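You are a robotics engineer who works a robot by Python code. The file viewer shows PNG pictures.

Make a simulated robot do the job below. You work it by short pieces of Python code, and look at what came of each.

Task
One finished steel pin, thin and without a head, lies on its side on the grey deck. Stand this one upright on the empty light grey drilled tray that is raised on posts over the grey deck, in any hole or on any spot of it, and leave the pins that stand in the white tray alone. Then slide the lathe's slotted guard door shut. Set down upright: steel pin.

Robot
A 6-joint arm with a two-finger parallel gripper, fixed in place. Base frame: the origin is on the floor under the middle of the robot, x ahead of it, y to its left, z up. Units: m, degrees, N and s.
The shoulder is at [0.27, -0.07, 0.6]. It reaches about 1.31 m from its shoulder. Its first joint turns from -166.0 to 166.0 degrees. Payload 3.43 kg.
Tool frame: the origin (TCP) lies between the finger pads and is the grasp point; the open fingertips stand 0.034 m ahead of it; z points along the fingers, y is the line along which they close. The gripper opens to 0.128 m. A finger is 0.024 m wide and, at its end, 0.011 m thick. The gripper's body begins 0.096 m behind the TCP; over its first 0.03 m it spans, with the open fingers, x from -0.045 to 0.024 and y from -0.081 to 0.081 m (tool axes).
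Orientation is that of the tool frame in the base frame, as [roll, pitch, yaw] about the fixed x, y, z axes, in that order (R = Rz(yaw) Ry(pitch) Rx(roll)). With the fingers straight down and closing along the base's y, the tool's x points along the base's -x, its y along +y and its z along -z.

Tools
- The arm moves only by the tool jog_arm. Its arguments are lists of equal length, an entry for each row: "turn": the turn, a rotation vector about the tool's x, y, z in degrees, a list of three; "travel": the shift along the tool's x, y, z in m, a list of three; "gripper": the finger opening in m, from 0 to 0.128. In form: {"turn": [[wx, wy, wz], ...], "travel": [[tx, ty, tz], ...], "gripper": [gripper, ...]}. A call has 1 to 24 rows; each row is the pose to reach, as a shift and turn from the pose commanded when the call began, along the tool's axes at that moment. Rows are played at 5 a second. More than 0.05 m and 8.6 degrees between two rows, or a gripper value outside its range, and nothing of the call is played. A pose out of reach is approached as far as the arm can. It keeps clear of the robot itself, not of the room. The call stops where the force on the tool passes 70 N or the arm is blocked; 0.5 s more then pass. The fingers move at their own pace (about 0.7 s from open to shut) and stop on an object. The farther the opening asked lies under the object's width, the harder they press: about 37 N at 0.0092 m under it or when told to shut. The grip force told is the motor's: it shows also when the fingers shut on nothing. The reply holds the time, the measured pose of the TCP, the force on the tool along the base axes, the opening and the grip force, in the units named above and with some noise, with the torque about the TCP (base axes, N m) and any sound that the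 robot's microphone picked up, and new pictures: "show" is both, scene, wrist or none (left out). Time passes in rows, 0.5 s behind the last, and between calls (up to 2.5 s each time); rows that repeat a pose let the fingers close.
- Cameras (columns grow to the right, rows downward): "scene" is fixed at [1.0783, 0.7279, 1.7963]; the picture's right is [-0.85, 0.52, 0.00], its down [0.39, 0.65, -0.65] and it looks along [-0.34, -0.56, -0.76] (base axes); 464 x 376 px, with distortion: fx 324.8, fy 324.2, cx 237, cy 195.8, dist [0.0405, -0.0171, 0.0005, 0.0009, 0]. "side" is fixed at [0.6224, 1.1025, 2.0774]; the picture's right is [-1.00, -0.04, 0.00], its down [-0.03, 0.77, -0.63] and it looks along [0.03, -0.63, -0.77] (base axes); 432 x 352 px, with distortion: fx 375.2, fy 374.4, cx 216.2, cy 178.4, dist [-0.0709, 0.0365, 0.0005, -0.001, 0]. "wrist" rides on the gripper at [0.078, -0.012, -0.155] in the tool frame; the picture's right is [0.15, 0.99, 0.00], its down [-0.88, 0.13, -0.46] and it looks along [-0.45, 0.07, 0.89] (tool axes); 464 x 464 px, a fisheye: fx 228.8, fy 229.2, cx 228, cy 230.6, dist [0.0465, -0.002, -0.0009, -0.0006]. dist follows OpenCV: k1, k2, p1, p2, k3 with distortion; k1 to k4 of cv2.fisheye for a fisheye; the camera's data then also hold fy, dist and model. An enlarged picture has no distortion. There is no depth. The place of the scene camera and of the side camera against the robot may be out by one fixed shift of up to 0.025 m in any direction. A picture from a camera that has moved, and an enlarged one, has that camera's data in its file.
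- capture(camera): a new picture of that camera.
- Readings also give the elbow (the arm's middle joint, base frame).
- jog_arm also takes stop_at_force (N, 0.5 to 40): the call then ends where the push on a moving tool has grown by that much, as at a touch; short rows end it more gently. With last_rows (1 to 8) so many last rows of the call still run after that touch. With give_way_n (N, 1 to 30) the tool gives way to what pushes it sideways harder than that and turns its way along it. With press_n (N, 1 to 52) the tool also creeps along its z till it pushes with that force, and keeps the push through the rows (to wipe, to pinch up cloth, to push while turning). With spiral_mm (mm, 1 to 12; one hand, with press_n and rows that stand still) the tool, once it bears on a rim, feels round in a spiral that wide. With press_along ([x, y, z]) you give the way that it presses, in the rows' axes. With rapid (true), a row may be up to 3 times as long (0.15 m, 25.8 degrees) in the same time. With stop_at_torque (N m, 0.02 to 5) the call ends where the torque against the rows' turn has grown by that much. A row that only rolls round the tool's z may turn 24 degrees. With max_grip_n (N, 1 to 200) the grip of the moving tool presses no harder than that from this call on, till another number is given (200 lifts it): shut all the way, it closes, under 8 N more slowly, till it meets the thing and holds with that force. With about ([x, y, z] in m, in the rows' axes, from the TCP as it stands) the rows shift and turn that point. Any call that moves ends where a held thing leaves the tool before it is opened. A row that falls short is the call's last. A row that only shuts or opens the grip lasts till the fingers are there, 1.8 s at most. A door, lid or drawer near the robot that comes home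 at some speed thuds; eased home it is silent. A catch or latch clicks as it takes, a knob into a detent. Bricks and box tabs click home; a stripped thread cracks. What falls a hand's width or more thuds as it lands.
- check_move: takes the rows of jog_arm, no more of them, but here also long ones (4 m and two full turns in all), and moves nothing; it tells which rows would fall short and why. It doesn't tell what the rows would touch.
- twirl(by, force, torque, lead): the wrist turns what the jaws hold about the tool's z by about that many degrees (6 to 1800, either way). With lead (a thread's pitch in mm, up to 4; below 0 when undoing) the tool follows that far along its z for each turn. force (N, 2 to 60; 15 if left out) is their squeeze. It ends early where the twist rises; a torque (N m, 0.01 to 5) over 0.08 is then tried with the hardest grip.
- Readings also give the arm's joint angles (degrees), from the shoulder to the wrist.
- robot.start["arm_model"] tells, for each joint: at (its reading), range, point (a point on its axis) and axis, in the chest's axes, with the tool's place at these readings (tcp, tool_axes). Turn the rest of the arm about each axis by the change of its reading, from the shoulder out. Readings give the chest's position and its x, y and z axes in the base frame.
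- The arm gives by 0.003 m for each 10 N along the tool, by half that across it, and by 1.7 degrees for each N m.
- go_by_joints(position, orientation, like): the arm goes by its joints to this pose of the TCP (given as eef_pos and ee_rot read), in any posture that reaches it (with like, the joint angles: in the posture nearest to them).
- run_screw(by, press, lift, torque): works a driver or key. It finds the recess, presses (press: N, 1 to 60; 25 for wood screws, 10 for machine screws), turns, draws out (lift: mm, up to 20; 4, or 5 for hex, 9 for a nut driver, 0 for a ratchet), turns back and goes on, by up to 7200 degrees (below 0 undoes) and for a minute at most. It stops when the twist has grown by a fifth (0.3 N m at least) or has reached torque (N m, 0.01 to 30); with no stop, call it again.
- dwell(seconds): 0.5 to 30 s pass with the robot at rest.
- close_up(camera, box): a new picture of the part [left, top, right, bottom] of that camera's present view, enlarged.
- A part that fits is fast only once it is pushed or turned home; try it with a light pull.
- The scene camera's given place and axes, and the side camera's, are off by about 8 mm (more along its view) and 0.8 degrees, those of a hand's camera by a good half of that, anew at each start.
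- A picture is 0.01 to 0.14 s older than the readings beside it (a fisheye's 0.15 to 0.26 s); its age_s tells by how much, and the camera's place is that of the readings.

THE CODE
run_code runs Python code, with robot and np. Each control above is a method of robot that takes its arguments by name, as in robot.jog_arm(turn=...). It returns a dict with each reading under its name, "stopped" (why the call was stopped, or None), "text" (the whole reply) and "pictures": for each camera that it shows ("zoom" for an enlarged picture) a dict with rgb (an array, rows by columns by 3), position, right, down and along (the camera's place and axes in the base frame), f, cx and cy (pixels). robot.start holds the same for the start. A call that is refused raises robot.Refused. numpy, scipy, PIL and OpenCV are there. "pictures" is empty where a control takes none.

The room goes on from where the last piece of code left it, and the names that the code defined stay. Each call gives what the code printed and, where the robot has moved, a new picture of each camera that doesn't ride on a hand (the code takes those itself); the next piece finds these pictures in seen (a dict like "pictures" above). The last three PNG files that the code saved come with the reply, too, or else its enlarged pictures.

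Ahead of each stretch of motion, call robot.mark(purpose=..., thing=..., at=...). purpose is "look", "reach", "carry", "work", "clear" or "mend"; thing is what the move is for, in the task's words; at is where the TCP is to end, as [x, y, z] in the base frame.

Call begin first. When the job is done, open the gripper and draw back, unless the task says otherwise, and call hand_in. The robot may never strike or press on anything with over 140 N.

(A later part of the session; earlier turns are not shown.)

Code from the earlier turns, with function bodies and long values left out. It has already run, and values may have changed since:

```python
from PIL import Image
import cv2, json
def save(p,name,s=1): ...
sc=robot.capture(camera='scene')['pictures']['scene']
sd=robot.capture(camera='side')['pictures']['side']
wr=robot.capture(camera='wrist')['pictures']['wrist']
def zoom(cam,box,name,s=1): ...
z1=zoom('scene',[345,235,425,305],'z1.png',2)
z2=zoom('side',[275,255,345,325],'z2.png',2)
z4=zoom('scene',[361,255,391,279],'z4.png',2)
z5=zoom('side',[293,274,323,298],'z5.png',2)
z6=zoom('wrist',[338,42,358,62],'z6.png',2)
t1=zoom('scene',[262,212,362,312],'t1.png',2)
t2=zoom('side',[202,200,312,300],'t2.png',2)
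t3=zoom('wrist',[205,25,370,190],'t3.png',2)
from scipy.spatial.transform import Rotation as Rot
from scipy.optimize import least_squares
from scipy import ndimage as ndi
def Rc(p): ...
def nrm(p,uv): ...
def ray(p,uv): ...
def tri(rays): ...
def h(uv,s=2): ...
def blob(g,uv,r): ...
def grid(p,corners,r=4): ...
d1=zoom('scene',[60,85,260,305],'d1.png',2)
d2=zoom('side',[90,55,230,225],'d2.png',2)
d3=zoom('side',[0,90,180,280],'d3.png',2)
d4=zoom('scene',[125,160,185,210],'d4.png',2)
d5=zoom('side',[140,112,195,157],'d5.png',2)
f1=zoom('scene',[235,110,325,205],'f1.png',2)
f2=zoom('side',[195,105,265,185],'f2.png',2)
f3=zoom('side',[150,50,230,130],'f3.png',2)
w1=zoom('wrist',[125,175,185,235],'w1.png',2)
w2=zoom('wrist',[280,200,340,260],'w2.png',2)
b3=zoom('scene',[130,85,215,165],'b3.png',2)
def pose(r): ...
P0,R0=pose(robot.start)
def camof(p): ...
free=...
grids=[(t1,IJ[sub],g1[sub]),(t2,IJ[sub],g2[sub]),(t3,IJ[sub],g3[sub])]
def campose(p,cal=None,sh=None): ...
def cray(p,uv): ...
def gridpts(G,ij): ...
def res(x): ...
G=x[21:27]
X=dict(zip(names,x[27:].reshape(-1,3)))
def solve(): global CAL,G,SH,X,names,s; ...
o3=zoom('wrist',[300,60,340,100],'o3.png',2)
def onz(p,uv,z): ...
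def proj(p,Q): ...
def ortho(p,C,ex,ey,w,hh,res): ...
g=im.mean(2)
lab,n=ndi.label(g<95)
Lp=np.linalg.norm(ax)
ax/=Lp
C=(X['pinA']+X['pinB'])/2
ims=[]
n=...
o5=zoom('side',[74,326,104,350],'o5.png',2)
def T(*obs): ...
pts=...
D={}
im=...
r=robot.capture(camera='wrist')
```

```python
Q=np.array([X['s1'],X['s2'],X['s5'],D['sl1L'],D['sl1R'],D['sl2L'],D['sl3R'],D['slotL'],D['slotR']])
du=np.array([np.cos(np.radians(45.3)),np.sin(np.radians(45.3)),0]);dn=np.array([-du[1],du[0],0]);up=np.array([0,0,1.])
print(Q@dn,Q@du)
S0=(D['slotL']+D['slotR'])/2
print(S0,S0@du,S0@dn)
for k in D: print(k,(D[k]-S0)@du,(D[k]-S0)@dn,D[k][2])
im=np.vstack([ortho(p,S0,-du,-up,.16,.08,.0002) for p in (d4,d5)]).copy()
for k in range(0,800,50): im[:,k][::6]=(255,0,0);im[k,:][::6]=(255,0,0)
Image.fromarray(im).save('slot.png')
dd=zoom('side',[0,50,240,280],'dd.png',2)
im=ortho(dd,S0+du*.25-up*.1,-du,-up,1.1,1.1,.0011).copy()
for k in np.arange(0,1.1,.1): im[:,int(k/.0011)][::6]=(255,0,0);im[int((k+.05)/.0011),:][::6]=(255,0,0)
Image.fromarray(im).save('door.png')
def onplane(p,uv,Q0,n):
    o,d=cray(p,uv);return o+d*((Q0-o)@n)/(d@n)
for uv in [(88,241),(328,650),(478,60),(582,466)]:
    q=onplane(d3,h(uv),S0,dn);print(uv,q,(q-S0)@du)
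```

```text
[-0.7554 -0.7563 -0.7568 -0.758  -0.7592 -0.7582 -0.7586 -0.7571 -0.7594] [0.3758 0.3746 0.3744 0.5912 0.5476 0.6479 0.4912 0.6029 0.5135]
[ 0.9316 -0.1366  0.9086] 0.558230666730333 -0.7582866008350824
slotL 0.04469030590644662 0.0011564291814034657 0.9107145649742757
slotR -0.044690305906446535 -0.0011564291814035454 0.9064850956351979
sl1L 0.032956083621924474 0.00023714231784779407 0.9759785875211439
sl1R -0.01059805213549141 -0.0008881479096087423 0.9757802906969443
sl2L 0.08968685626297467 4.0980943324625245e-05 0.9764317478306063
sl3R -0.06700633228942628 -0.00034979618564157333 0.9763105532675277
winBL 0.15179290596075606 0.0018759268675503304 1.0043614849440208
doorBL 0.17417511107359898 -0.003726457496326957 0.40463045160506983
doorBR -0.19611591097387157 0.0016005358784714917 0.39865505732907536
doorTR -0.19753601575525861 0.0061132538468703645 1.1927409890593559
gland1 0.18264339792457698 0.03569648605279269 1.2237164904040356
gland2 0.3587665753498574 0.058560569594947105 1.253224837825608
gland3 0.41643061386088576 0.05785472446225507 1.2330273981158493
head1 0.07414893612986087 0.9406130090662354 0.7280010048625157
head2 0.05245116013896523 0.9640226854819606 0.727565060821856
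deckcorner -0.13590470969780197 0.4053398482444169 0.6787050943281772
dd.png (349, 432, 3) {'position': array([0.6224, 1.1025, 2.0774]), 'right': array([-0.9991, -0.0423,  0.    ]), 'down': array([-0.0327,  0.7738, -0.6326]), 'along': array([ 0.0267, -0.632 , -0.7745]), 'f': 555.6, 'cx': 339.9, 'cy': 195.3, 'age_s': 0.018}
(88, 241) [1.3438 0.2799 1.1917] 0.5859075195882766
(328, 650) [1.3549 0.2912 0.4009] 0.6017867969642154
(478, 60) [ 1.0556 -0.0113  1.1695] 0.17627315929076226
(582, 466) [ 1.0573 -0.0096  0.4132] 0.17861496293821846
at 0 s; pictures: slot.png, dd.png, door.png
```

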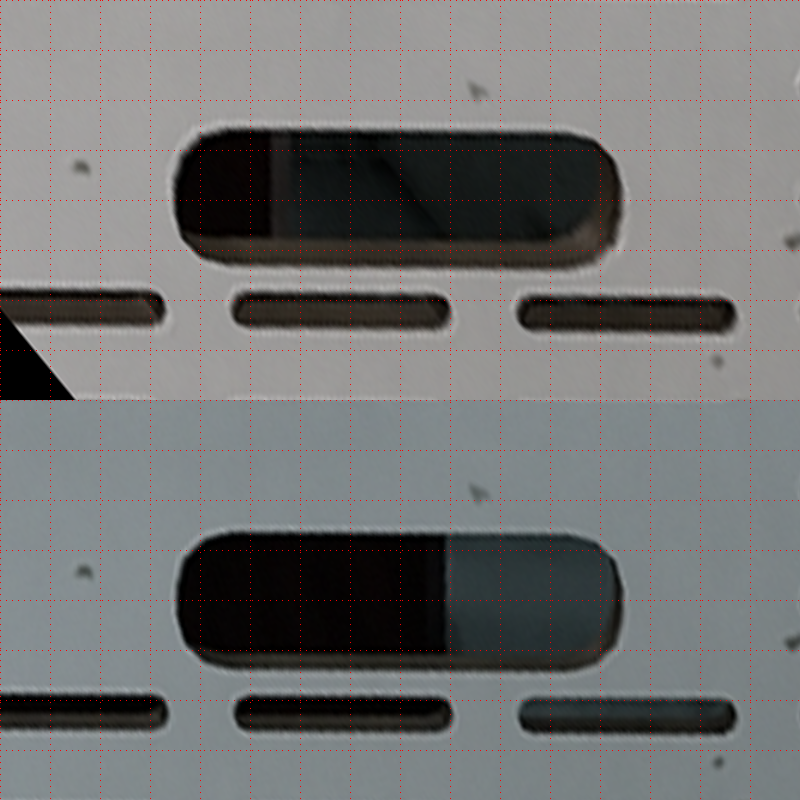

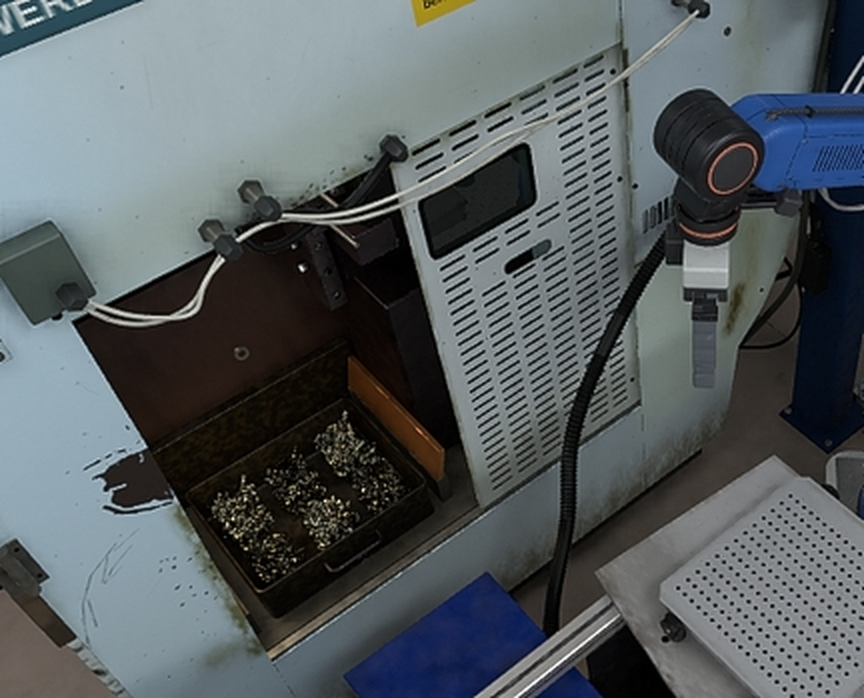

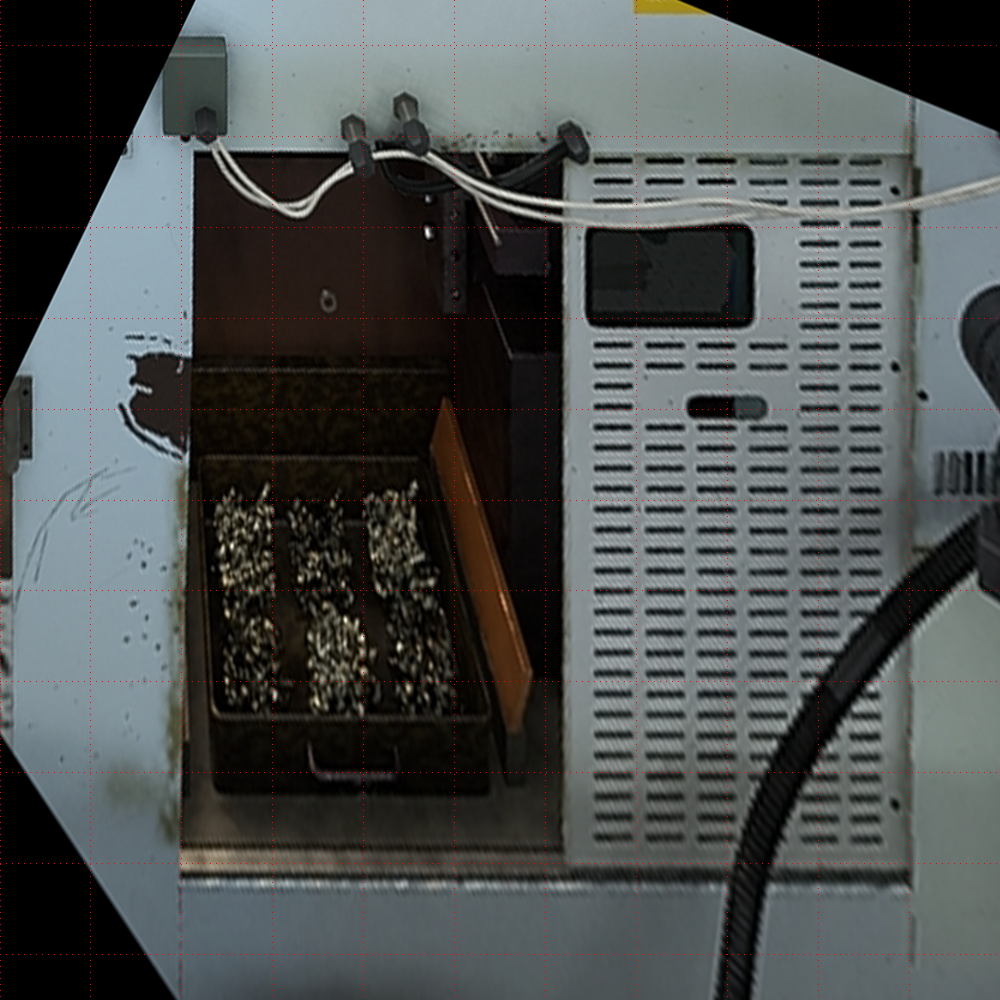

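```python
AM=robot.start['arm_model'];CP=np.array(robot.start['chest position']);CA=np.array(robot.start['chest axes']).T
JJ=[0,1,3,4,5,6]
def fk(q,allp=False):
    R=np.eye(3);t=np.zeros(3);ps=[]
    for j in JJ:
        a=np.array(AM['axis'][j]);a=a/np.linalg.norm(a);p=np.array(AM['point'][j])
        ps.append(CP+CA@(R@p+t))
        Rj=Rot.from_rotvec(a*np.radians(q[j]-AM['at'][j])).as_matrix()
        t=R@(p-Rj@p)+t;R=R@Rj
    P=CP+CA@(R@np.array(AM['tcp'])+t);Rt=CA@R@np.array(AM['tool_axes']).T
    return (P,Rt,ps) if allp else (P,Rt)
def ik(P,R,q0):
    q0=np.array(q0,float)
    def f(x):
        q=q0.copy();q[JJ]=x;p,r=fk(q);return np.r_[p-P,.3*Rot.from_matrix(r@R.T).as_rotvec()]
    s=least_squares(f,q0[JJ],method='lm');q=q0.copy();q[JJ]=s.x;return q,np.linalg.norm(s.fun)
def hd(a): return np.array([np.cos(np.radians(a)),np.sin(np.radians(a)),0])
def Rzx(z,x):
    z=z/np.linalg.norm(z);x=x-z*(x@z);x/=np.linalg.norm(x);return np.stack([x,np.cross(z,x),z],1)
def slerp(Ra,Rb,t): return Ra@Rot.from_rotvec(Rot.from_matrix(Ra.T@Rb).as_rotvec()*t).as_matrix()
def simline(q,P,R,n=12,pr=True):
    Pa,Ra=fk(q)
    for i in range(1,n+1):
        q,e=ik(Pa+(P-Pa)*i/n,slerp(Ra,R,i/n),q)
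        if pr and i%3==0: print('  ',np.round(q[JJ]),round(e,4),'wrist',fk(q,1)[2][4].round(3),'elbow',fk(q,1)[2][2].round(3))
    return q
q0=np.array(robot.start['joint angles']);print(fk(q0)[0])
th=np.radians(25);Bd=hd(135.5)
Rg=Rzx(-Bd*np.sin(th)-up*np.cos(th),Bd)
corner=X['pinA']+Bd*.031;corner[2]=.682
Pg=corner-Rg@[.012,0,.034]
print('pick');qg=simline(q0,Pg,Rg)
for H,ij in ((135,(16,6)),(95,(14,9)),(10,(14,8)),(-20,(14,8))):
    a=np.radians(28.2);Rp=Rzx(hd(H)*np.cos(a)-up*np.sin(a),up)
    Pp=gridpts(G,ij)[0]-Rp@[-.017,0,.0453]
    print('place',H);qp=simline(qg,Pp,Rp)
    Rd=Rzx(-dn,up);print(' door');qd=simline(qp,S0+dn*.03,Rd);print(' slide');simline(qd,S0+dn*.03+du*.45,Rd,6)
```

```text
[0.652  0.1986 1.1386]
pick
   [-52.  -8.  90.  -6.  97.  62.] 0.0 wrist [0.541 0.28  1.283] elbow [ 0.249 -0.098  1.173]
   [-69.  -7. 102. -12.  88.  92.] 0.0 wrist [0.433 0.365 1.173] elbow [ 0.261 -0.093  1.174]
   [-84.   1. 108. -16.  82. 120.] 0.0 wrist [0.329 0.454 1.06 ] elbow [ 0.276 -0.019  1.172]
   [-94.  13. 107. -17.  80. 144.] 0.0 wrist [0.231 0.546 0.945] elbow [0.259 0.101 1.148]
place 135
   [-83.   3. 114.  -3.  64. 129.] 0.0 wrist [0.339 0.457 0.982] elbow [0.28  0.008 1.169]
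   [-68.  -2. 121.  20.  56. 102.] 0.0 wrist [0.448 0.366 0.984] elbow [ 0.277 -0.052  1.174]
   [-52.  -3. 125.  47.  62.  72.] 0.0 wrist [0.549 0.283 0.951] elbow [ 0.279 -0.059  1.174]
   [-38.   2. 128.  64.  77.  51.] 0.0 wrist [0.634 0.216 0.892] elbow [ 0.318 -0.033  1.171]
 door
   [-17. -15. 142.  81.  60.  49.] 0.0 wrist [0.572 0.021 0.908] elbow [ 0.173 -0.099  1.165]
   [ -9. -23. 148. 118.  37.  34.] 0.0 wrist [ 0.512 -0.034  0.9  ] elbow [ 0.093 -0.097  1.146]
   [-16. -16. 145. 209.  38. -32.] 0.0 wrist [0.552 0.012 0.892] elbow [ 0.16  -0.102  1.163]
   [-16.   2. 125. 251.  67. -49.] 0.0 wrist [0.732 0.061 0.909] elbow [ 0.334 -0.052  1.171]
 slide
   [-25.  21. 100. 259.  73. -58.] 0.0 wrist [0.89  0.221 0.909] elbow [0.49  0.033 1.12 ]
   [-30.  42.  63. 266.  75. -74.] 0.0 wrist [1.048 0.381 0.909] elbow [0.631 0.139 0.994]
place 95
   [-84.   2. 116.  -8.  61. 141.] 0.0 wrist [0.328 0.447 0.981] elbow [ 0.277 -0.002  1.17 ]
   [-71.  -6. 124.  11.  43. 128.] 0.0 wrist [0.414 0.341 0.981] elbow [ 0.265 -0.083  1.174]
   [-56. -10. 132.  49.  35.  94.] 0.0 wrist [0.484 0.243 0.949] elbow [ 0.238 -0.117  1.172]
   [-41.  -9. 140.  88.  45.  60.] 0.0 wrist [0.535 0.163 0.892] elbow [ 0.234 -0.102  1.172]
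 door
   [-31. -21. 147. 112.  26.  47.] 0.0 wrist [0.49  0.063 0.903] elbow [ 0.128 -0.156  1.15 ]
   [-27. -23. 148. 191.  22. -19.] 0.0 wrist [0.488 0.04  0.901] elbow [ 0.109 -0.151  1.146]
   [-23. -13. 142. 232.  45. -45.] 0.0 wrist [0.566 0.057 0.898] elbow [ 0.19  -0.104  1.168]
   [-16.   2. 125. 251.  67. -49.] 0.0 wrist [0.732 0.061 0.909] elbow [ 0.334 -0.052  1.171]
 slide
   [-25.  21. 100. 259.  73. -58.] 0.0 wrist [0.89  0.221 0.909] elbow [0.49  0.033 1.12 ]
   [-30.  42.  63. 266.  75. -74.] 0.0 wrist [1.048 0.381 0.909] elbow [0.631 0.139 0.994]
place 10
   [-91.   4. 116. -23.  65. 175.] 0.0 wrist [0.257 0.461 0.966] elbow [0.268 0.015 1.168]
   [-91.  -2. 124. -39.  55. 216.] 0.0 wrist [0.26  0.391 0.957] elbow [ 0.269 -0.048  1.174]
   [-92.  -4. 130. -60.  56. 263.] 0.0 wrist [0.251 0.354 0.927] elbow [ 0.27  -0.068  1.174]
   [-93.  -2. 132. -72.  67. 305.] 0.0 wrist [0.25  0.358 0.892] elbow [ 0.268 -0.042  1.174]
 door
   [-78.  -8. 138. -78.  71. 303.] 0.0 wrist [0.346 0.287 0.898] elbow [ 0.261 -0.109  1.173]
   [-57. -11. 140. -88.  70. 303.] 0.0 wrist [0.458 0.217 0.902] elbow [ 0.233 -0.125  1.171]
   [ -34.   -7.  136. -100.   67.  307.] 0.0 wrist [0.587 0.143 0.905] elbow [ 0.247 -0.085  1.174]
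   [ -16.    2.  125. -109.   67.  311.] 0.0 wrist [0.732 0.061 0.909] elbow [ 0.334 -0.052  1.171]
 slide
   [ -25.   21.  100. -101.   73.  302.] 0.0 wrist [0.89  0.221 0.909] elbow [0.49  0.033 1.12 ]
   [-30.  42.  63. -94.  75. 286.] 0.0 wrist [1.048 0.381 0.909] elbow [0.631 0.139 0.994]
place -20
   [-93.   7. 114. -28.  70. 185.] 0.0 wrist [0.236 0.483 0.955] elbow [0.263 0.04  1.164]
   [-95.   4. 119. -42.  69. 231.] 0.0 wrist [0.229 0.449 0.939] elbow [0.263 0.017 1.168]
   [-94.   6. 120. -53.  77. 274.] 0.0 wrist [0.231 0.454 0.911] elbow [0.262 0.036 1.164]
   [-91.  10. 118. -56.  88. 312.] 0.0 wrist [0.262 0.489 0.892] elbow [0.268 0.076 1.155]
 door
   [-78.   2. 128. -65.  87. 310.] 0.0 wrist [0.371 0.386 0.898] elbow [ 0.283 -0.011  1.171]
   [-58.  -4. 133. -78.  82. 307.] 0.0 wrist [0.485 0.28  0.902] elbow [ 0.272 -0.066  1.174]
   [-36.  -4. 133. -94.  74. 307.] 0.0 wrist [0.606 0.172 0.905] elbow [ 0.274 -0.067  1.174]
   [ -16.    2.  125. -109.   67.  311.] 0.0 wrist [0.732 0.061 0.909] elbow [ 0.334 -0.052  1.171]
 slide
   [ -25.   21.  100. -101.   73.  302.] 0.0 wrist [0.89  0.221 0.909] elbow [0.49  0.033 1.12 ]
   [-30.  42.  63. -94.  75. 286.] 0.0 wrist [1.048 0.381 0.909] elbow [0.631 0.139 0.994]
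at 0 s; pictures: none, as the robot has not moved
```

```python
m1=zoom('scene',[380,70,455,150],'m1.png',2)
m2=zoom('side',[355,118,425,190],'m2.png',2)
m3=zoom('side',[200,65,350,165],'m3.png',2)
```

```text
m1.png (380, 464, 3) {'position': array([1.0783, 0.7279, 1.7963]), 'right': array([-0.8546,  0.5193,  0.    ]), 'down': array([ 0.3932,  0.6471, -0.6532]), 'along': array([-0.3392, -0.5582, -0.7572]), 'f': 1556.6, 'cx': -620.5, 'cy': 597.1, 'age_s': 0.041}
m2.png (349, 432, 3) {'position': array([0.6224, 1.1025, 2.0774]), 'right': array([-0.9991, -0.0423,  0.    ]), 'down': array([-0.0327,  0.7738, -0.6326]), 'along': array([ 0.0267, -0.632 , -0.7745]), 'f': 1776.8, 'cx': -621.8, 'cy': 293.3, 'age_s': 0.018}
m3.png (349, 432, 3) {'position': array([0.6224, 1.1025, 2.0774]), 'right': array([-0.9991, -0.0423,  0.    ]), 'down': array([-0.0327,  0.7738, -0.6326]), 'along': array([ 0.0267, -0.632 , -0.7745]), 'f': 1064.9, 'cx': 46.1, 'cy': 357.4, 'age_s': 0.018}
at 0 s; pictures: m1.png, m2.png, m3.png
```

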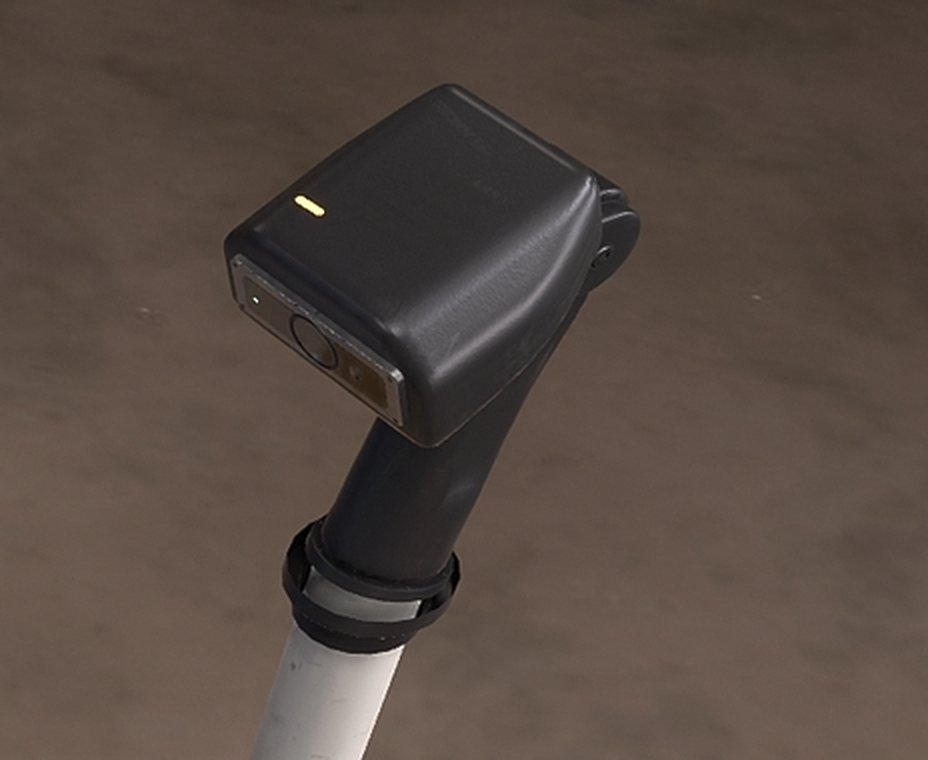

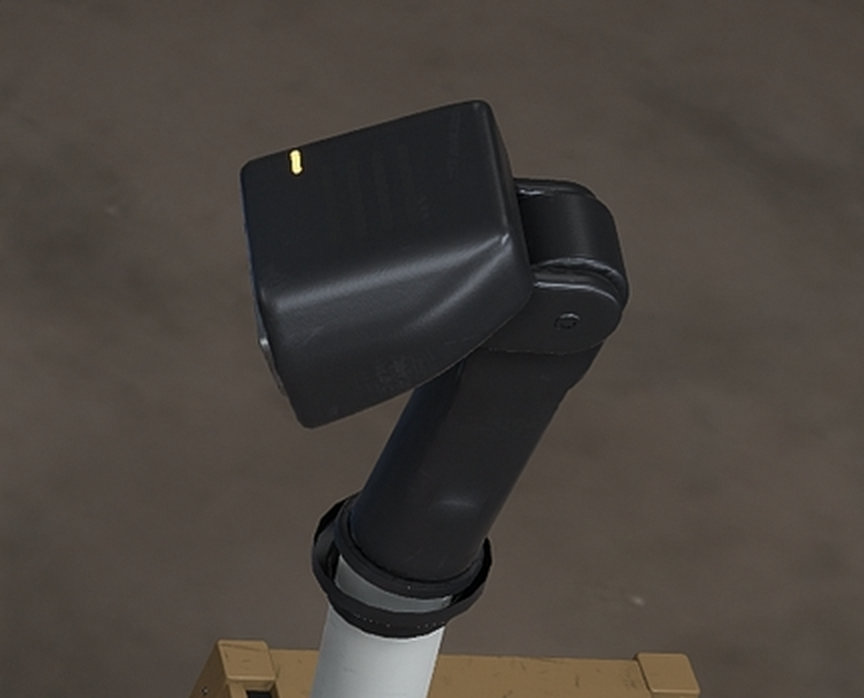

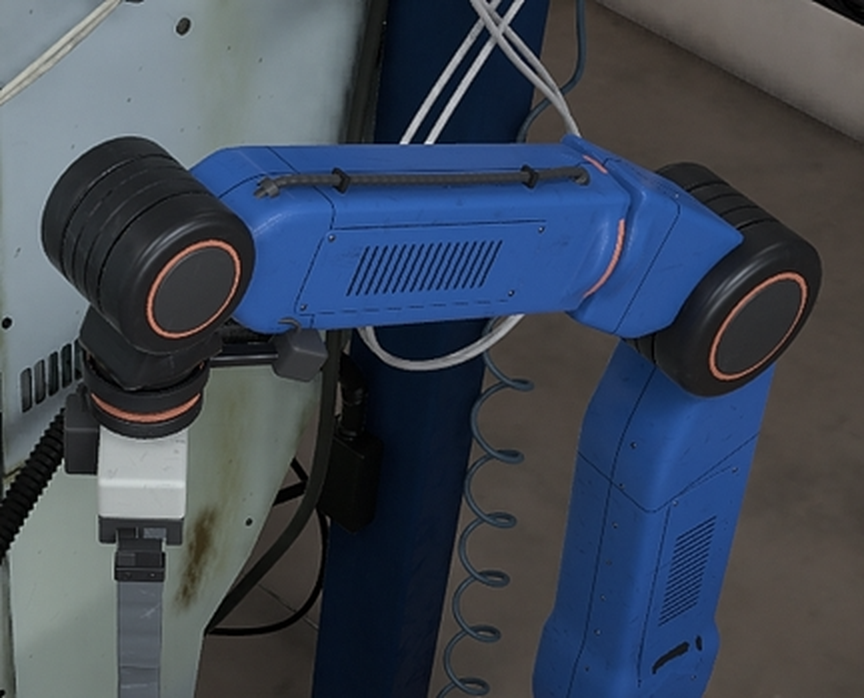

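```python
print('led',T((m1,(310,206)),(m2,(296,162))))
print('front top far',T((m1,(229,243)),(m2,(243,168))))
print('front top near',T((m1,(403,375)),(m2,(262,337))))
print('front bot near',T((m1,(430,443)),(m2,(305,425))))
ps=fk(q0,1)[2];axE=CA@np.array(AM['axis'][3])
e,err=tri([cray(m3,h((760,326))),(ps[2],axE/np.linalg.norm(axE))]);print('elbow side',e,err,(e-ps[2])@axE)
e,err=tri([cray(m3,h((193,287))),(ps[4],axE/np.linalg.norm(axE))]);print('wrist side',e,err,(e-ps[4])@axE)
print('cam block',T((f1,(655,30)),(f2,(628,90))), R0.T@(T((f1,(655,30)),(f2,(628,90)))[0]-P0))
Pc,Rcmd=P0.copy(),R0.copy()
def rows(poses,grips):
    return dict(turn=[np.degrees(Rot.from_matrix(Rcmd.T@R).as_rotvec()).tolist() for P,R in poses],travel=[(Rcmd.T@(P-Pc)).tolist() for P,R in poses],gripper=[float(g) for g in np.broadcast_to(grips,len(poses))])
for t in (5,10,15,20,25,30):
    th=np.radians(t);Rg=Rzx(-Bd*np.sin(th)-up*np.cos(th),Bd);Pg=corner-Rg@[.012,0,.034]
    q=simline(q0,Pg,Rg,pr=False);ps=fk(q,1)[2]
    print(t,q.round(),ps[2],ps[3],robot.check_move(**rows([(Pg+up*.08,Rg),(Pg,Rg)],.03))['text'])
```

```text
led (array([0.1659, 0.1843, 1.2383]), np.float64(0.0))
front top far (array([0.1729, 0.1657, 1.2172]), np.float64(0.4))
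front top near (array([0.1849, 0.248 , 1.2176]), np.float64(1.2))
front bot near (array([0.1624, 0.2562, 1.1865]), np.float64(0.2))
elbow side [ 0.2619 -0.0087  1.1725] [0.0018 0.0018] 0.054810177743992036
wrist side [0.6294 0.2332 1.3885] [0.0018 0.0018] 0.041354577221552495
cam block (array([0.5714, 0.1892, 1.3065]), np.float64(0.2)) [ 0.0834 -0.0095 -0.1696]
5 [-87.   6.   0. 113.  -4.  64. 133.] [0.2753 0.031  1.1654] [0.2839 0.1889 1.1285] every row is in reach
10 [-89.   7.   0. 112.  -8.  68. 137.] [0.2723 0.0474 1.1623] [0.2757 0.2056 1.1257] every row is in reach
15 [-91.   9.   0. 110. -11.  72. 139.] [0.2686 0.0647 1.1584] [0.2672 0.2229 1.1217] every row is in reach
20 [-92.  11.   0. 108. -14.  76. 142.] [0.2641 0.0827 1.1537] [0.2582 0.2406 1.1164] every row is in reach
25 [-94.  13.   0. 107. -17.  80. 144.] [0.2589 0.101  1.1482] [0.249  0.2584 1.1098] every row is in reach
30 [-95.  15.   0. 105. -19.  84. 146.] [0.2532 0.1196 1.1419] [0.2396 0.2763 1.102 ] every row is in reach
at 0 s; pictures: scene, side
```

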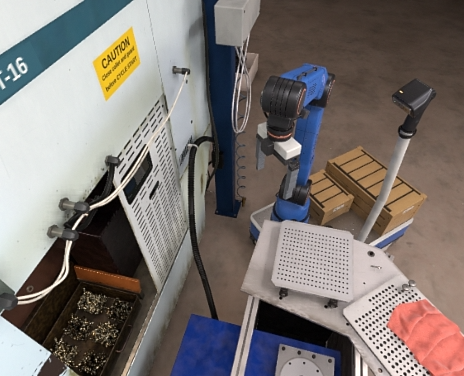

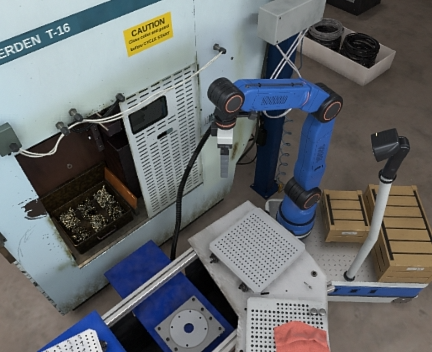

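```python
LOG=[]
def go(poses,grips,**kw):
    global Pc,Rcmd,last
    r=robot.jog_arm(**rows(poses,grips),**kw);last=r
    if r['stopped'] is None: Pc,Rcmd=poses[-1][0].copy(),poses[-1][1].copy()
    else: Pc,Rcmd=pose(r)
    LOG.append((Pc.copy(),Rcmd.copy(),r))
    print(r['text']);P,R=pose(r);print('meas-cmd mm',(P-poses[-1][0])*1000,'deg',np.degrees(Rot.from_matrix(R@poses[-1][1].T).as_rotvec()))
    return r
def ease(t): return .5-.5*np.cos(np.pi*t)
def bez(cp,t):
    cp=[np.array(c,float) for c in cp]
    while len(cp)>1: cp=[a+(b-a)*t for a,b in zip(cp,cp[1:])]
    return cp[0]
def curve(cps,R,n,r0=0,r1=1):
    cps=[Pc]+list(cps);ts=np.linspace(0,1,400);pp=np.array([bez(cps,t) for t in ts]);sl=np.r_[0,np.cumsum(np.linalg.norm(np.diff(pp,axis=0),axis=1))]
    out=[]
    for i in range(1,n+1):
        t=np.interp(ease(i/n)*sl[-1],sl,ts) if sl[-1]>1e-9 else 1
        out.append((bez(cps,t),slerp(Rcmd,R,ease(np.clip((i/n-r0)/(r1-r0),0,1)))))
    al=[(Pc,Rcmd)]+out
    print('max step',max(np.linalg.norm(a[0]-b[0]) for a,b in zip(al,al[1:])),max(np.degrees(Rot.from_matrix(a[1].T@b[1]).magnitude()) for a,b in zip(al,al[1:])))
    return out
th=np.radians(20);Rg=Rzx(-Bd*np.sin(th)-up*np.cos(th),Bd)
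corner=X['pinA']+Bd*.032;corner[2]=.682;Pg=corner-Rg@[.012,0,.034]
W1=Pg+up*.055
ps=curve([W1+np.array([.03,-.02,.16]),W1],Rg,20)
robot.mark(purpose='reach',thing='steel pin',at=Pg.tolist())
r1=go(ps,np.linspace(.128,.03,21)[1:],show='wrist')
wa=robot.capture(camera='wrist')['pictures']['wrist'];save(wa,'wa.png',2)
P,R=pose(r1);print(R.T@(wa['position']-P),R.T@Rc(wa));print(r1['pictures']['wrist']['position'],wa['position'])
```

```text
max step 0.04571631141669755 3.8058354527363827
t: 5.0
eef_pos: [0.307, 0.4699, 0.7732]
ee_rot: [179.8, 20.0, 135.4]
force: [-0.8, 0.9, 0.3]
moment: [-0.02, 0.0, 0.0]
grip_width: 0.0301
grasp_force: 0.0
joint angles: [-92.4, 8.8, 0.0, 104.0, -13.8, 82.1, 140.6]
elbow: [0.265, 0.0616, 1.1574]
joints allow a turn about the tool's z of: [30.0, -310.0]
chest position: [0.2703, 0.0002, 0.5988]
chest axes: [[1.0, 0.0, -0.0011], [0.0, 1.0, -0.0008], [0.0011, 0.0008, 1.0]]
meas-cmd mm [-0.9317 -0.1254  0.1462] deg [ 0.1339 -0.1318 -0.0316]
[ 0.0792 -0.0114 -0.1552] [[ 0.1486 -0.8812 -0.4489]
 [ 0.9889  0.1322  0.0678]
 [-0.0004 -0.454   0.891 ]]
[0.2078 0.5509 0.8919] [0.2078 0.5509 0.8919]
at 5 s; pictures: scene, side, wa.png
```

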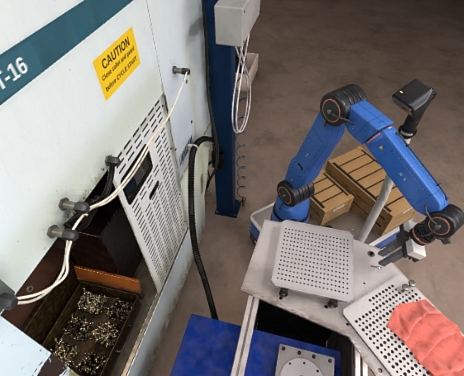

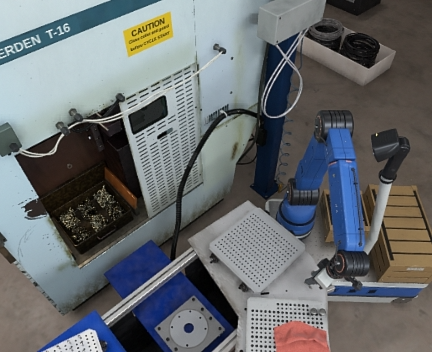

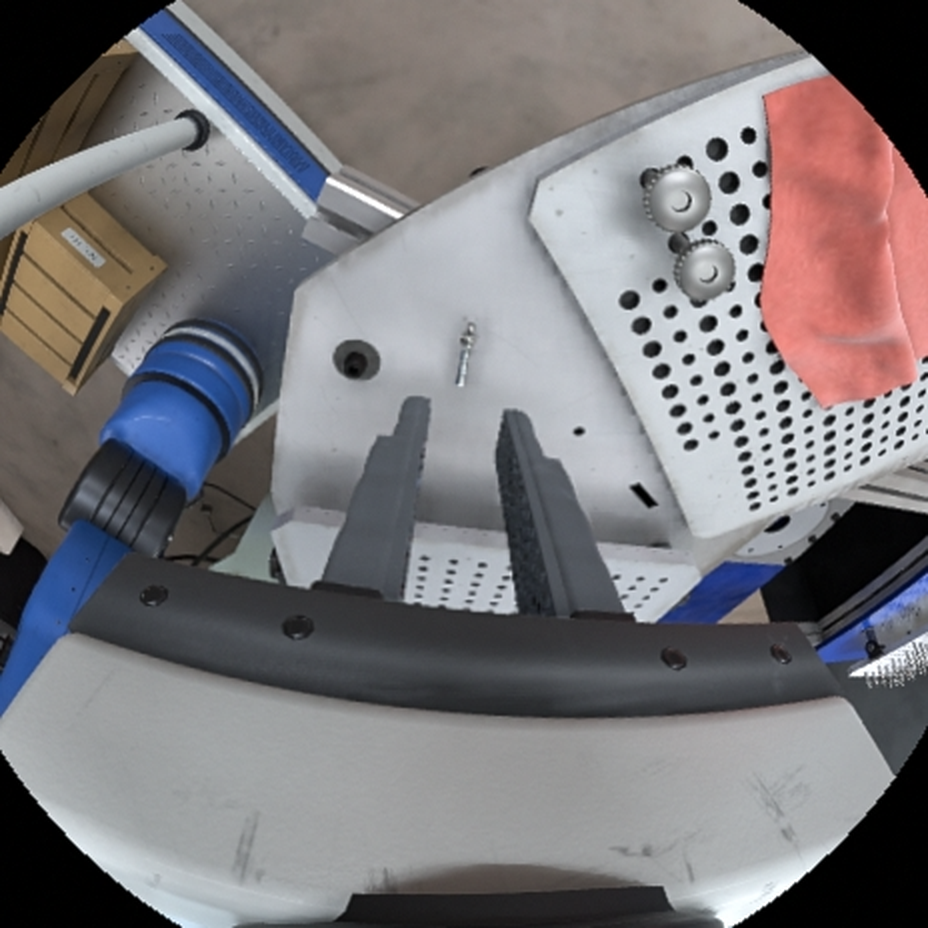

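```python
def zoom(cam,box,name,s=2):
    p=robot.close_up(camera=cam,box=[int(round(b)) for b in box])['pictures']['zoom']; save(p,name,s); return p
a1=zoom('wrist',[190,150,280,240],'a1.png')
a2=zoom('wrist',[155,75,385,315],'a2.png')
a3=zoom('scene',[355,238,400,278],'a3.png')
```

```text
at 5 s; pictures: a1.png, a2.png, a3.png
```

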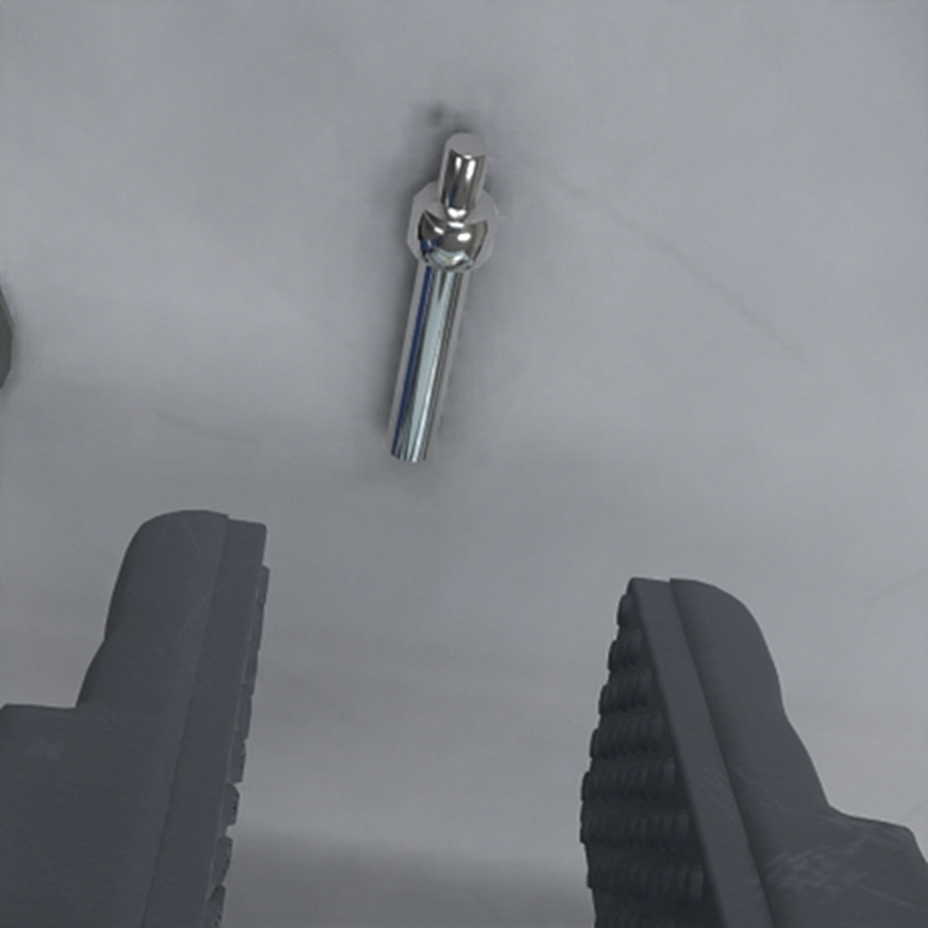

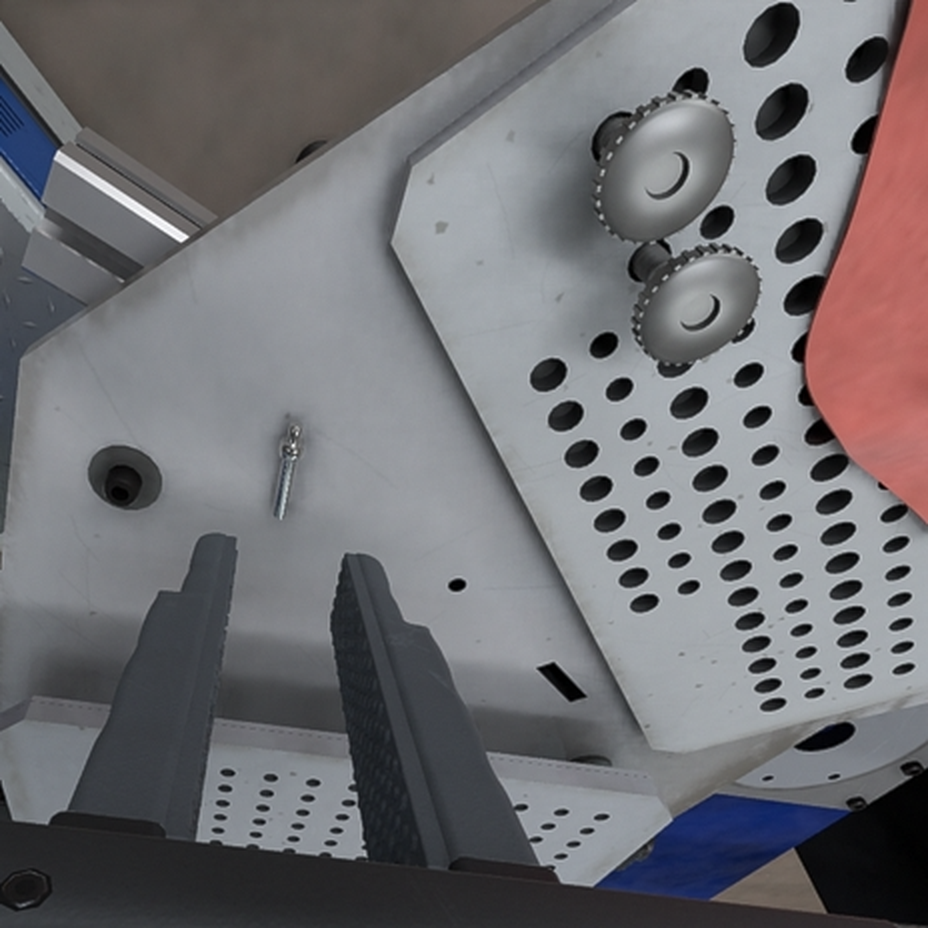

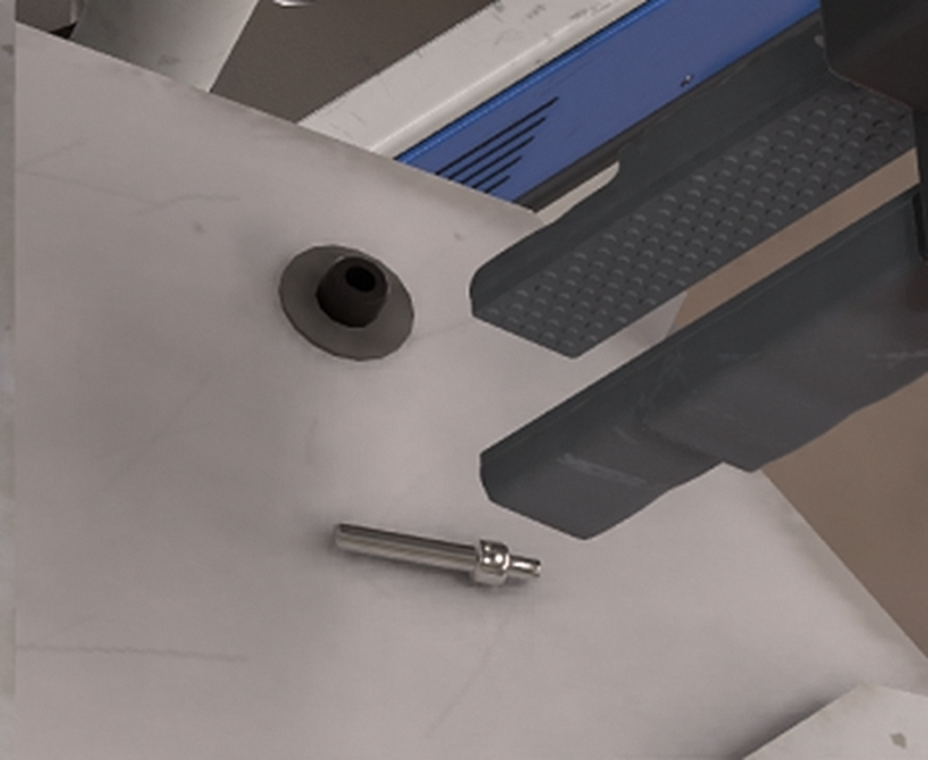

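```python
a4=zoom('wrist',[210,154,256,200],'a4.png')
a5=zoom('wrist',[195,240,345,330],'a5.png')
a6=zoom('side',[285,260,335,300],'a6.png')
```

```text
at 5 s; pictures: a4.png, a5.png, a6.png
```

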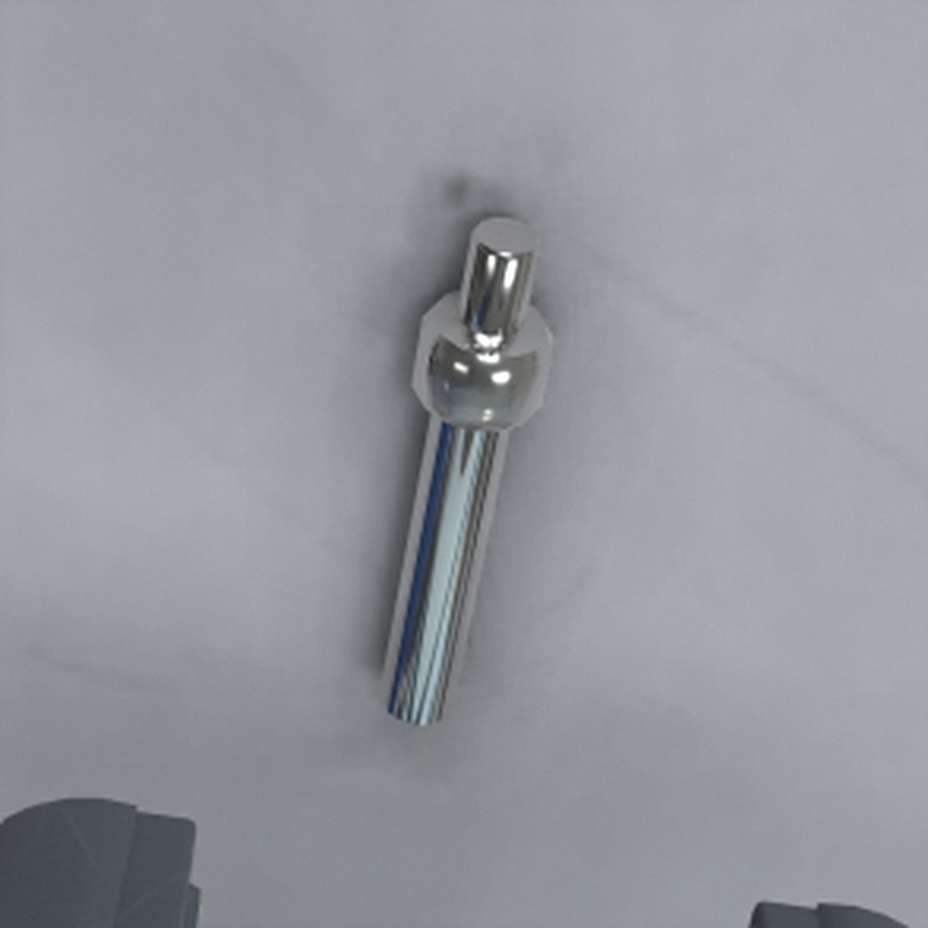

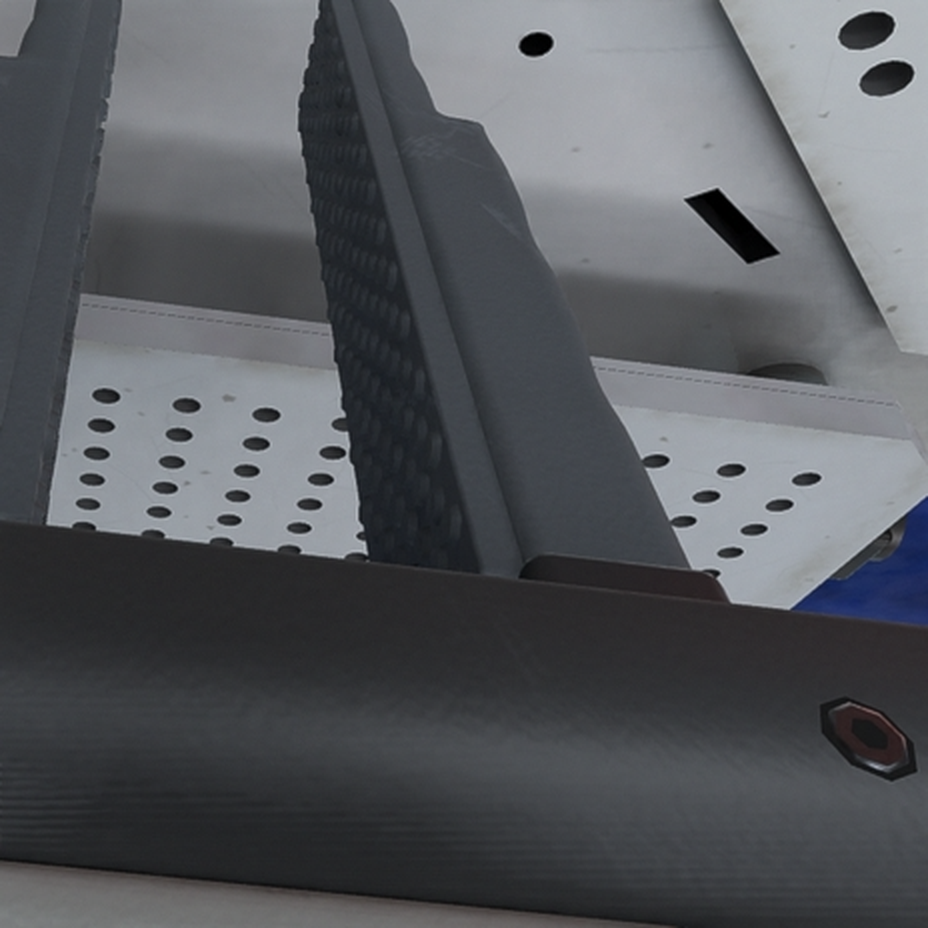

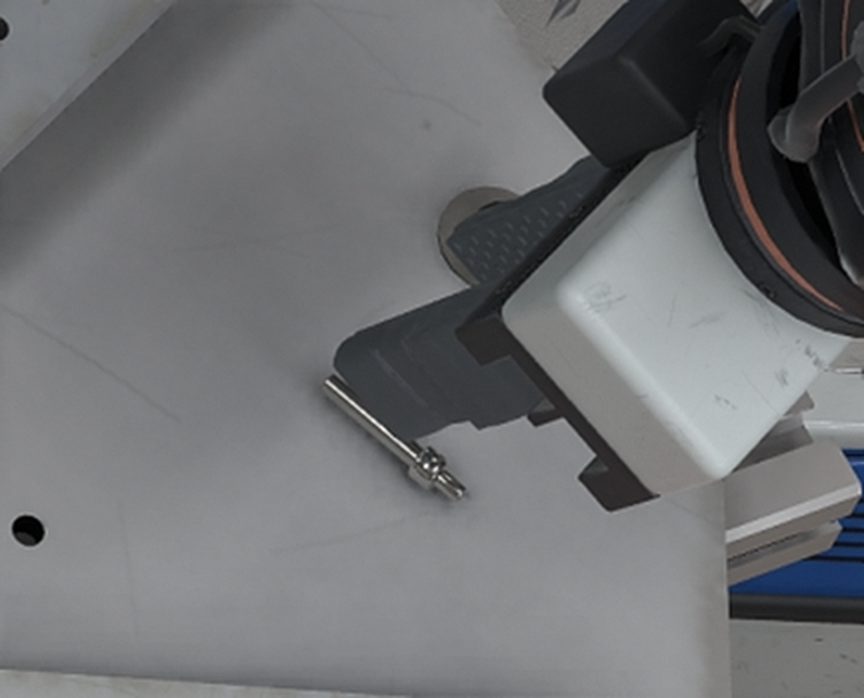

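```python
CT=np.array([.0783,-.0117,-.1547])
az=np.radians(8.5);el=np.radians(27.1)
_r=np.array([np.sin(az),np.cos(az),0]);_a=np.array([-np.cos(az)*np.sin(el),np.sin(az)*np.sin(el),np.cos(el)])
RT=np.stack([_r,np.cross(_a,_r),_a],1);print(RT)
def tool(p):
    R=Rc(p)@RT.T;return np.array(p['position'])-R@CT,R
for p in (wr,wa): print(tool(p)[0],Rot.from_matrix(tool(p)[1]).as_euler('xyz',degrees=True))
print(W1)
def kn(w,L):
    P,R=tool(w);return [(p,uv,P+R@np.array(t),s) for p,uv,t,s in L]
e=.0005
known=kn(wr,[(f1,(311.5,471),(0,-.064-e,.034),.0008),(f1,(529,706),(0,.074,.033),.002),(f2,(382,633),(0,.072,.034),.0015),
 (w1,(545,297),(.012,-.064-e,.034),.0005),(w1,(545,655),(-.012,-.064-e,.034),.0005),(w2,(384,228),(.012,.064+e,.034),.0005),(w2,(273,545),(-.012,.064+e,.034),.0005)])
known+=kn(wa,[(a1,(267,524),(.012,-.015-e,.034),.0004),(a1,(633,577),(.012,.015+e,.034),.0004),(a3,(574,359),(.012,-.015-e,.034),.0005),(a3,(473,315),(-.012,-.015-e,.034),.0005)])
free['pinA'].append((a4,(419,703)));free['pinB'].append((a4,(505,235)))
free['dhole']+=[(a5,(536,44)),(a6,(28,531))]
free['bolt'].append((a2,(119,492)))
free['h1']=[(z1,(544.5,549.5)),(z2,(403,501.5)),(t3,(828,313)),(a2,(548,374))]
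free['h8']=[(z1,(304,705)),(z2,(115,482)),(t3,(730.5,538)),(a2,(644,603))]
free['hs']=[(z1,(581.5,588)),(z2,(406.5,542)),(t3,(852,320)),(a2,(603,345))]
free['p2'].append((a2,(767.5,777.5))) if False else None
ij=np.array([(18,12),(18,11),(17,12),(16,12),(15,12),(17,11),(18,3),(18,4),(18,5),(17,3),(17,4),(17,5),(15,3),(15,4),(15,5),(14,4),(14,5),(14,6)],float)
print(proj(a5,gridpts(G,ij))*2)
uv=[(807,479),(731.5,470),(779.5,505),(754,529.5),(730,552),(706.5,496.5),(106.5,396),(187,405.5),(266,415),(101,425.5),(179,435),(255.5,443.5),(91.5,479.5),(165,488),(237,496),(159,512),(229,520),(298.5,528)]
grids.append((a5,ij,h(uv)))
solve()
```

```text
[[ 0.1478 -0.8804 -0.4505]
 [ 0.989   0.1316  0.0673]
 [ 0.     -0.4555  0.8902]]
[0.6538 0.1993 1.1354] [-179.9843   -0.0547  179.9806]
[0.3063 0.471  0.7731] [179.8086  19.8959 135.449 ]
[0.3079 0.47   0.7731]
[[803.9203 485.5313]
 [729.833  476.7774]
 [777.391  510.9927]
 [752.4674 534.9131]
 [729.0081 557.4281]
 [705.5223 502.6114]
 [115.1651 404.1503]
 [194.2046 413.4893]
 [272.5984 422.752 ]
 [109.9495 433.1558]
 [186.4648 442.079 ]
 [262.375  450.9316]
 [100.4686 485.8825]
 [172.39   494.0692]
 [243.7769 502.195 ]
 [165.9725 517.7745]
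 [235.294  525.5771]
 [304.1173 533.3236]]
54.73840340608833 591
[[-0.0014 -0.0025 -0.0021]
 [-0.0019  0.0007  0.0055]
 [-0.0026  0.0008  0.0092]] [[ 0.2613  0.4172 -0.326 ]
 [ 0.281  -0.2664 -0.125 ]
 [ 0.8514 -0.1289 -0.0899]] [ 0.0161 -0.0182  0.0012]
[0.5266 0.168  0.7341 2.3652 0.0134 0.0184] 135.517328676362 [0.0004 0.0003 0.0003 0.0008 0.     0.    ]
pinA [0.3274 0.4491 0.6825] [0.0006 0.0003 0.0003 0.0003]
pinB [0.2995 0.4764 0.6857] [0.0003 0.0001 0.0002 0.0003]
dhole [0.3984 0.487  0.6799] [0.0001 0.0001 0.0001 0.0002 0.0002]
bolt [0.283  0.411  0.6897] [0.0003 0.0002 0.0003 0.0003]
p1 [0.7732 0.5484 0.5797] [0.0001 0.0002 0.0002]
p2 [0.731  0.5719 0.58  ] [0.0001 0.0002 0.0002]
p3 [0.7073 0.6142 0.5799] [0.0001 0.0002 0.0003]
p4 [0.8155 0.5719 0.5799] [0.0002 0.0001 0.0003]
p5 [0.7729 0.6799 0.5801] [0.0003 0.0003]
s1 [ 0.8013 -0.2628  1.1478] [0.0001 0.0001]
s2 [ 0.8002 -0.2641  0.952 ] [0.0003 0.0002 0.0004]
s3 [ 0.7776 -0.2752  0.9294] [0.0001 0.0003 0.0003]
s5 [ 0.7991 -0.2651  0.6775] [0.0004 0.0004]
s6 [ 0.7976 -0.2642  0.4699] [0.0006 0.0006 0.0001]
h1 [0.3256 0.5485 0.6923] [0.0003 0.0002 0.0003 0.0001]
h8 [0.4361 0.5456 0.6919] [0.0001 0.0001 0.0001 0.    ]
hs [0.3262 0.5641 0.6923] [0.0003 0.0002 0.     0.0002]
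[[-0.659  -0.1139  0.0386]
 [-0.0188 -0.4263  0.0059]
 [-0.2737 -1.6145 -0.0001]
 [-1.5379 -0.2654 -0.5309]
 [-2.0594  0.861  -0.5992]
 [-0.0369 -0.0832  0.0065]
 [-0.0362  2.5115 -0.0539]
 [-0.3884 -0.1672 -0.0444]
 [-1.1575 -0.3657  0.0821]
 [ 0.7638  1.5495 -0.6305]
 [-0.5326  1.2202  0.0095]]
at 5 s; pictures: none, as the robot has not moved
```

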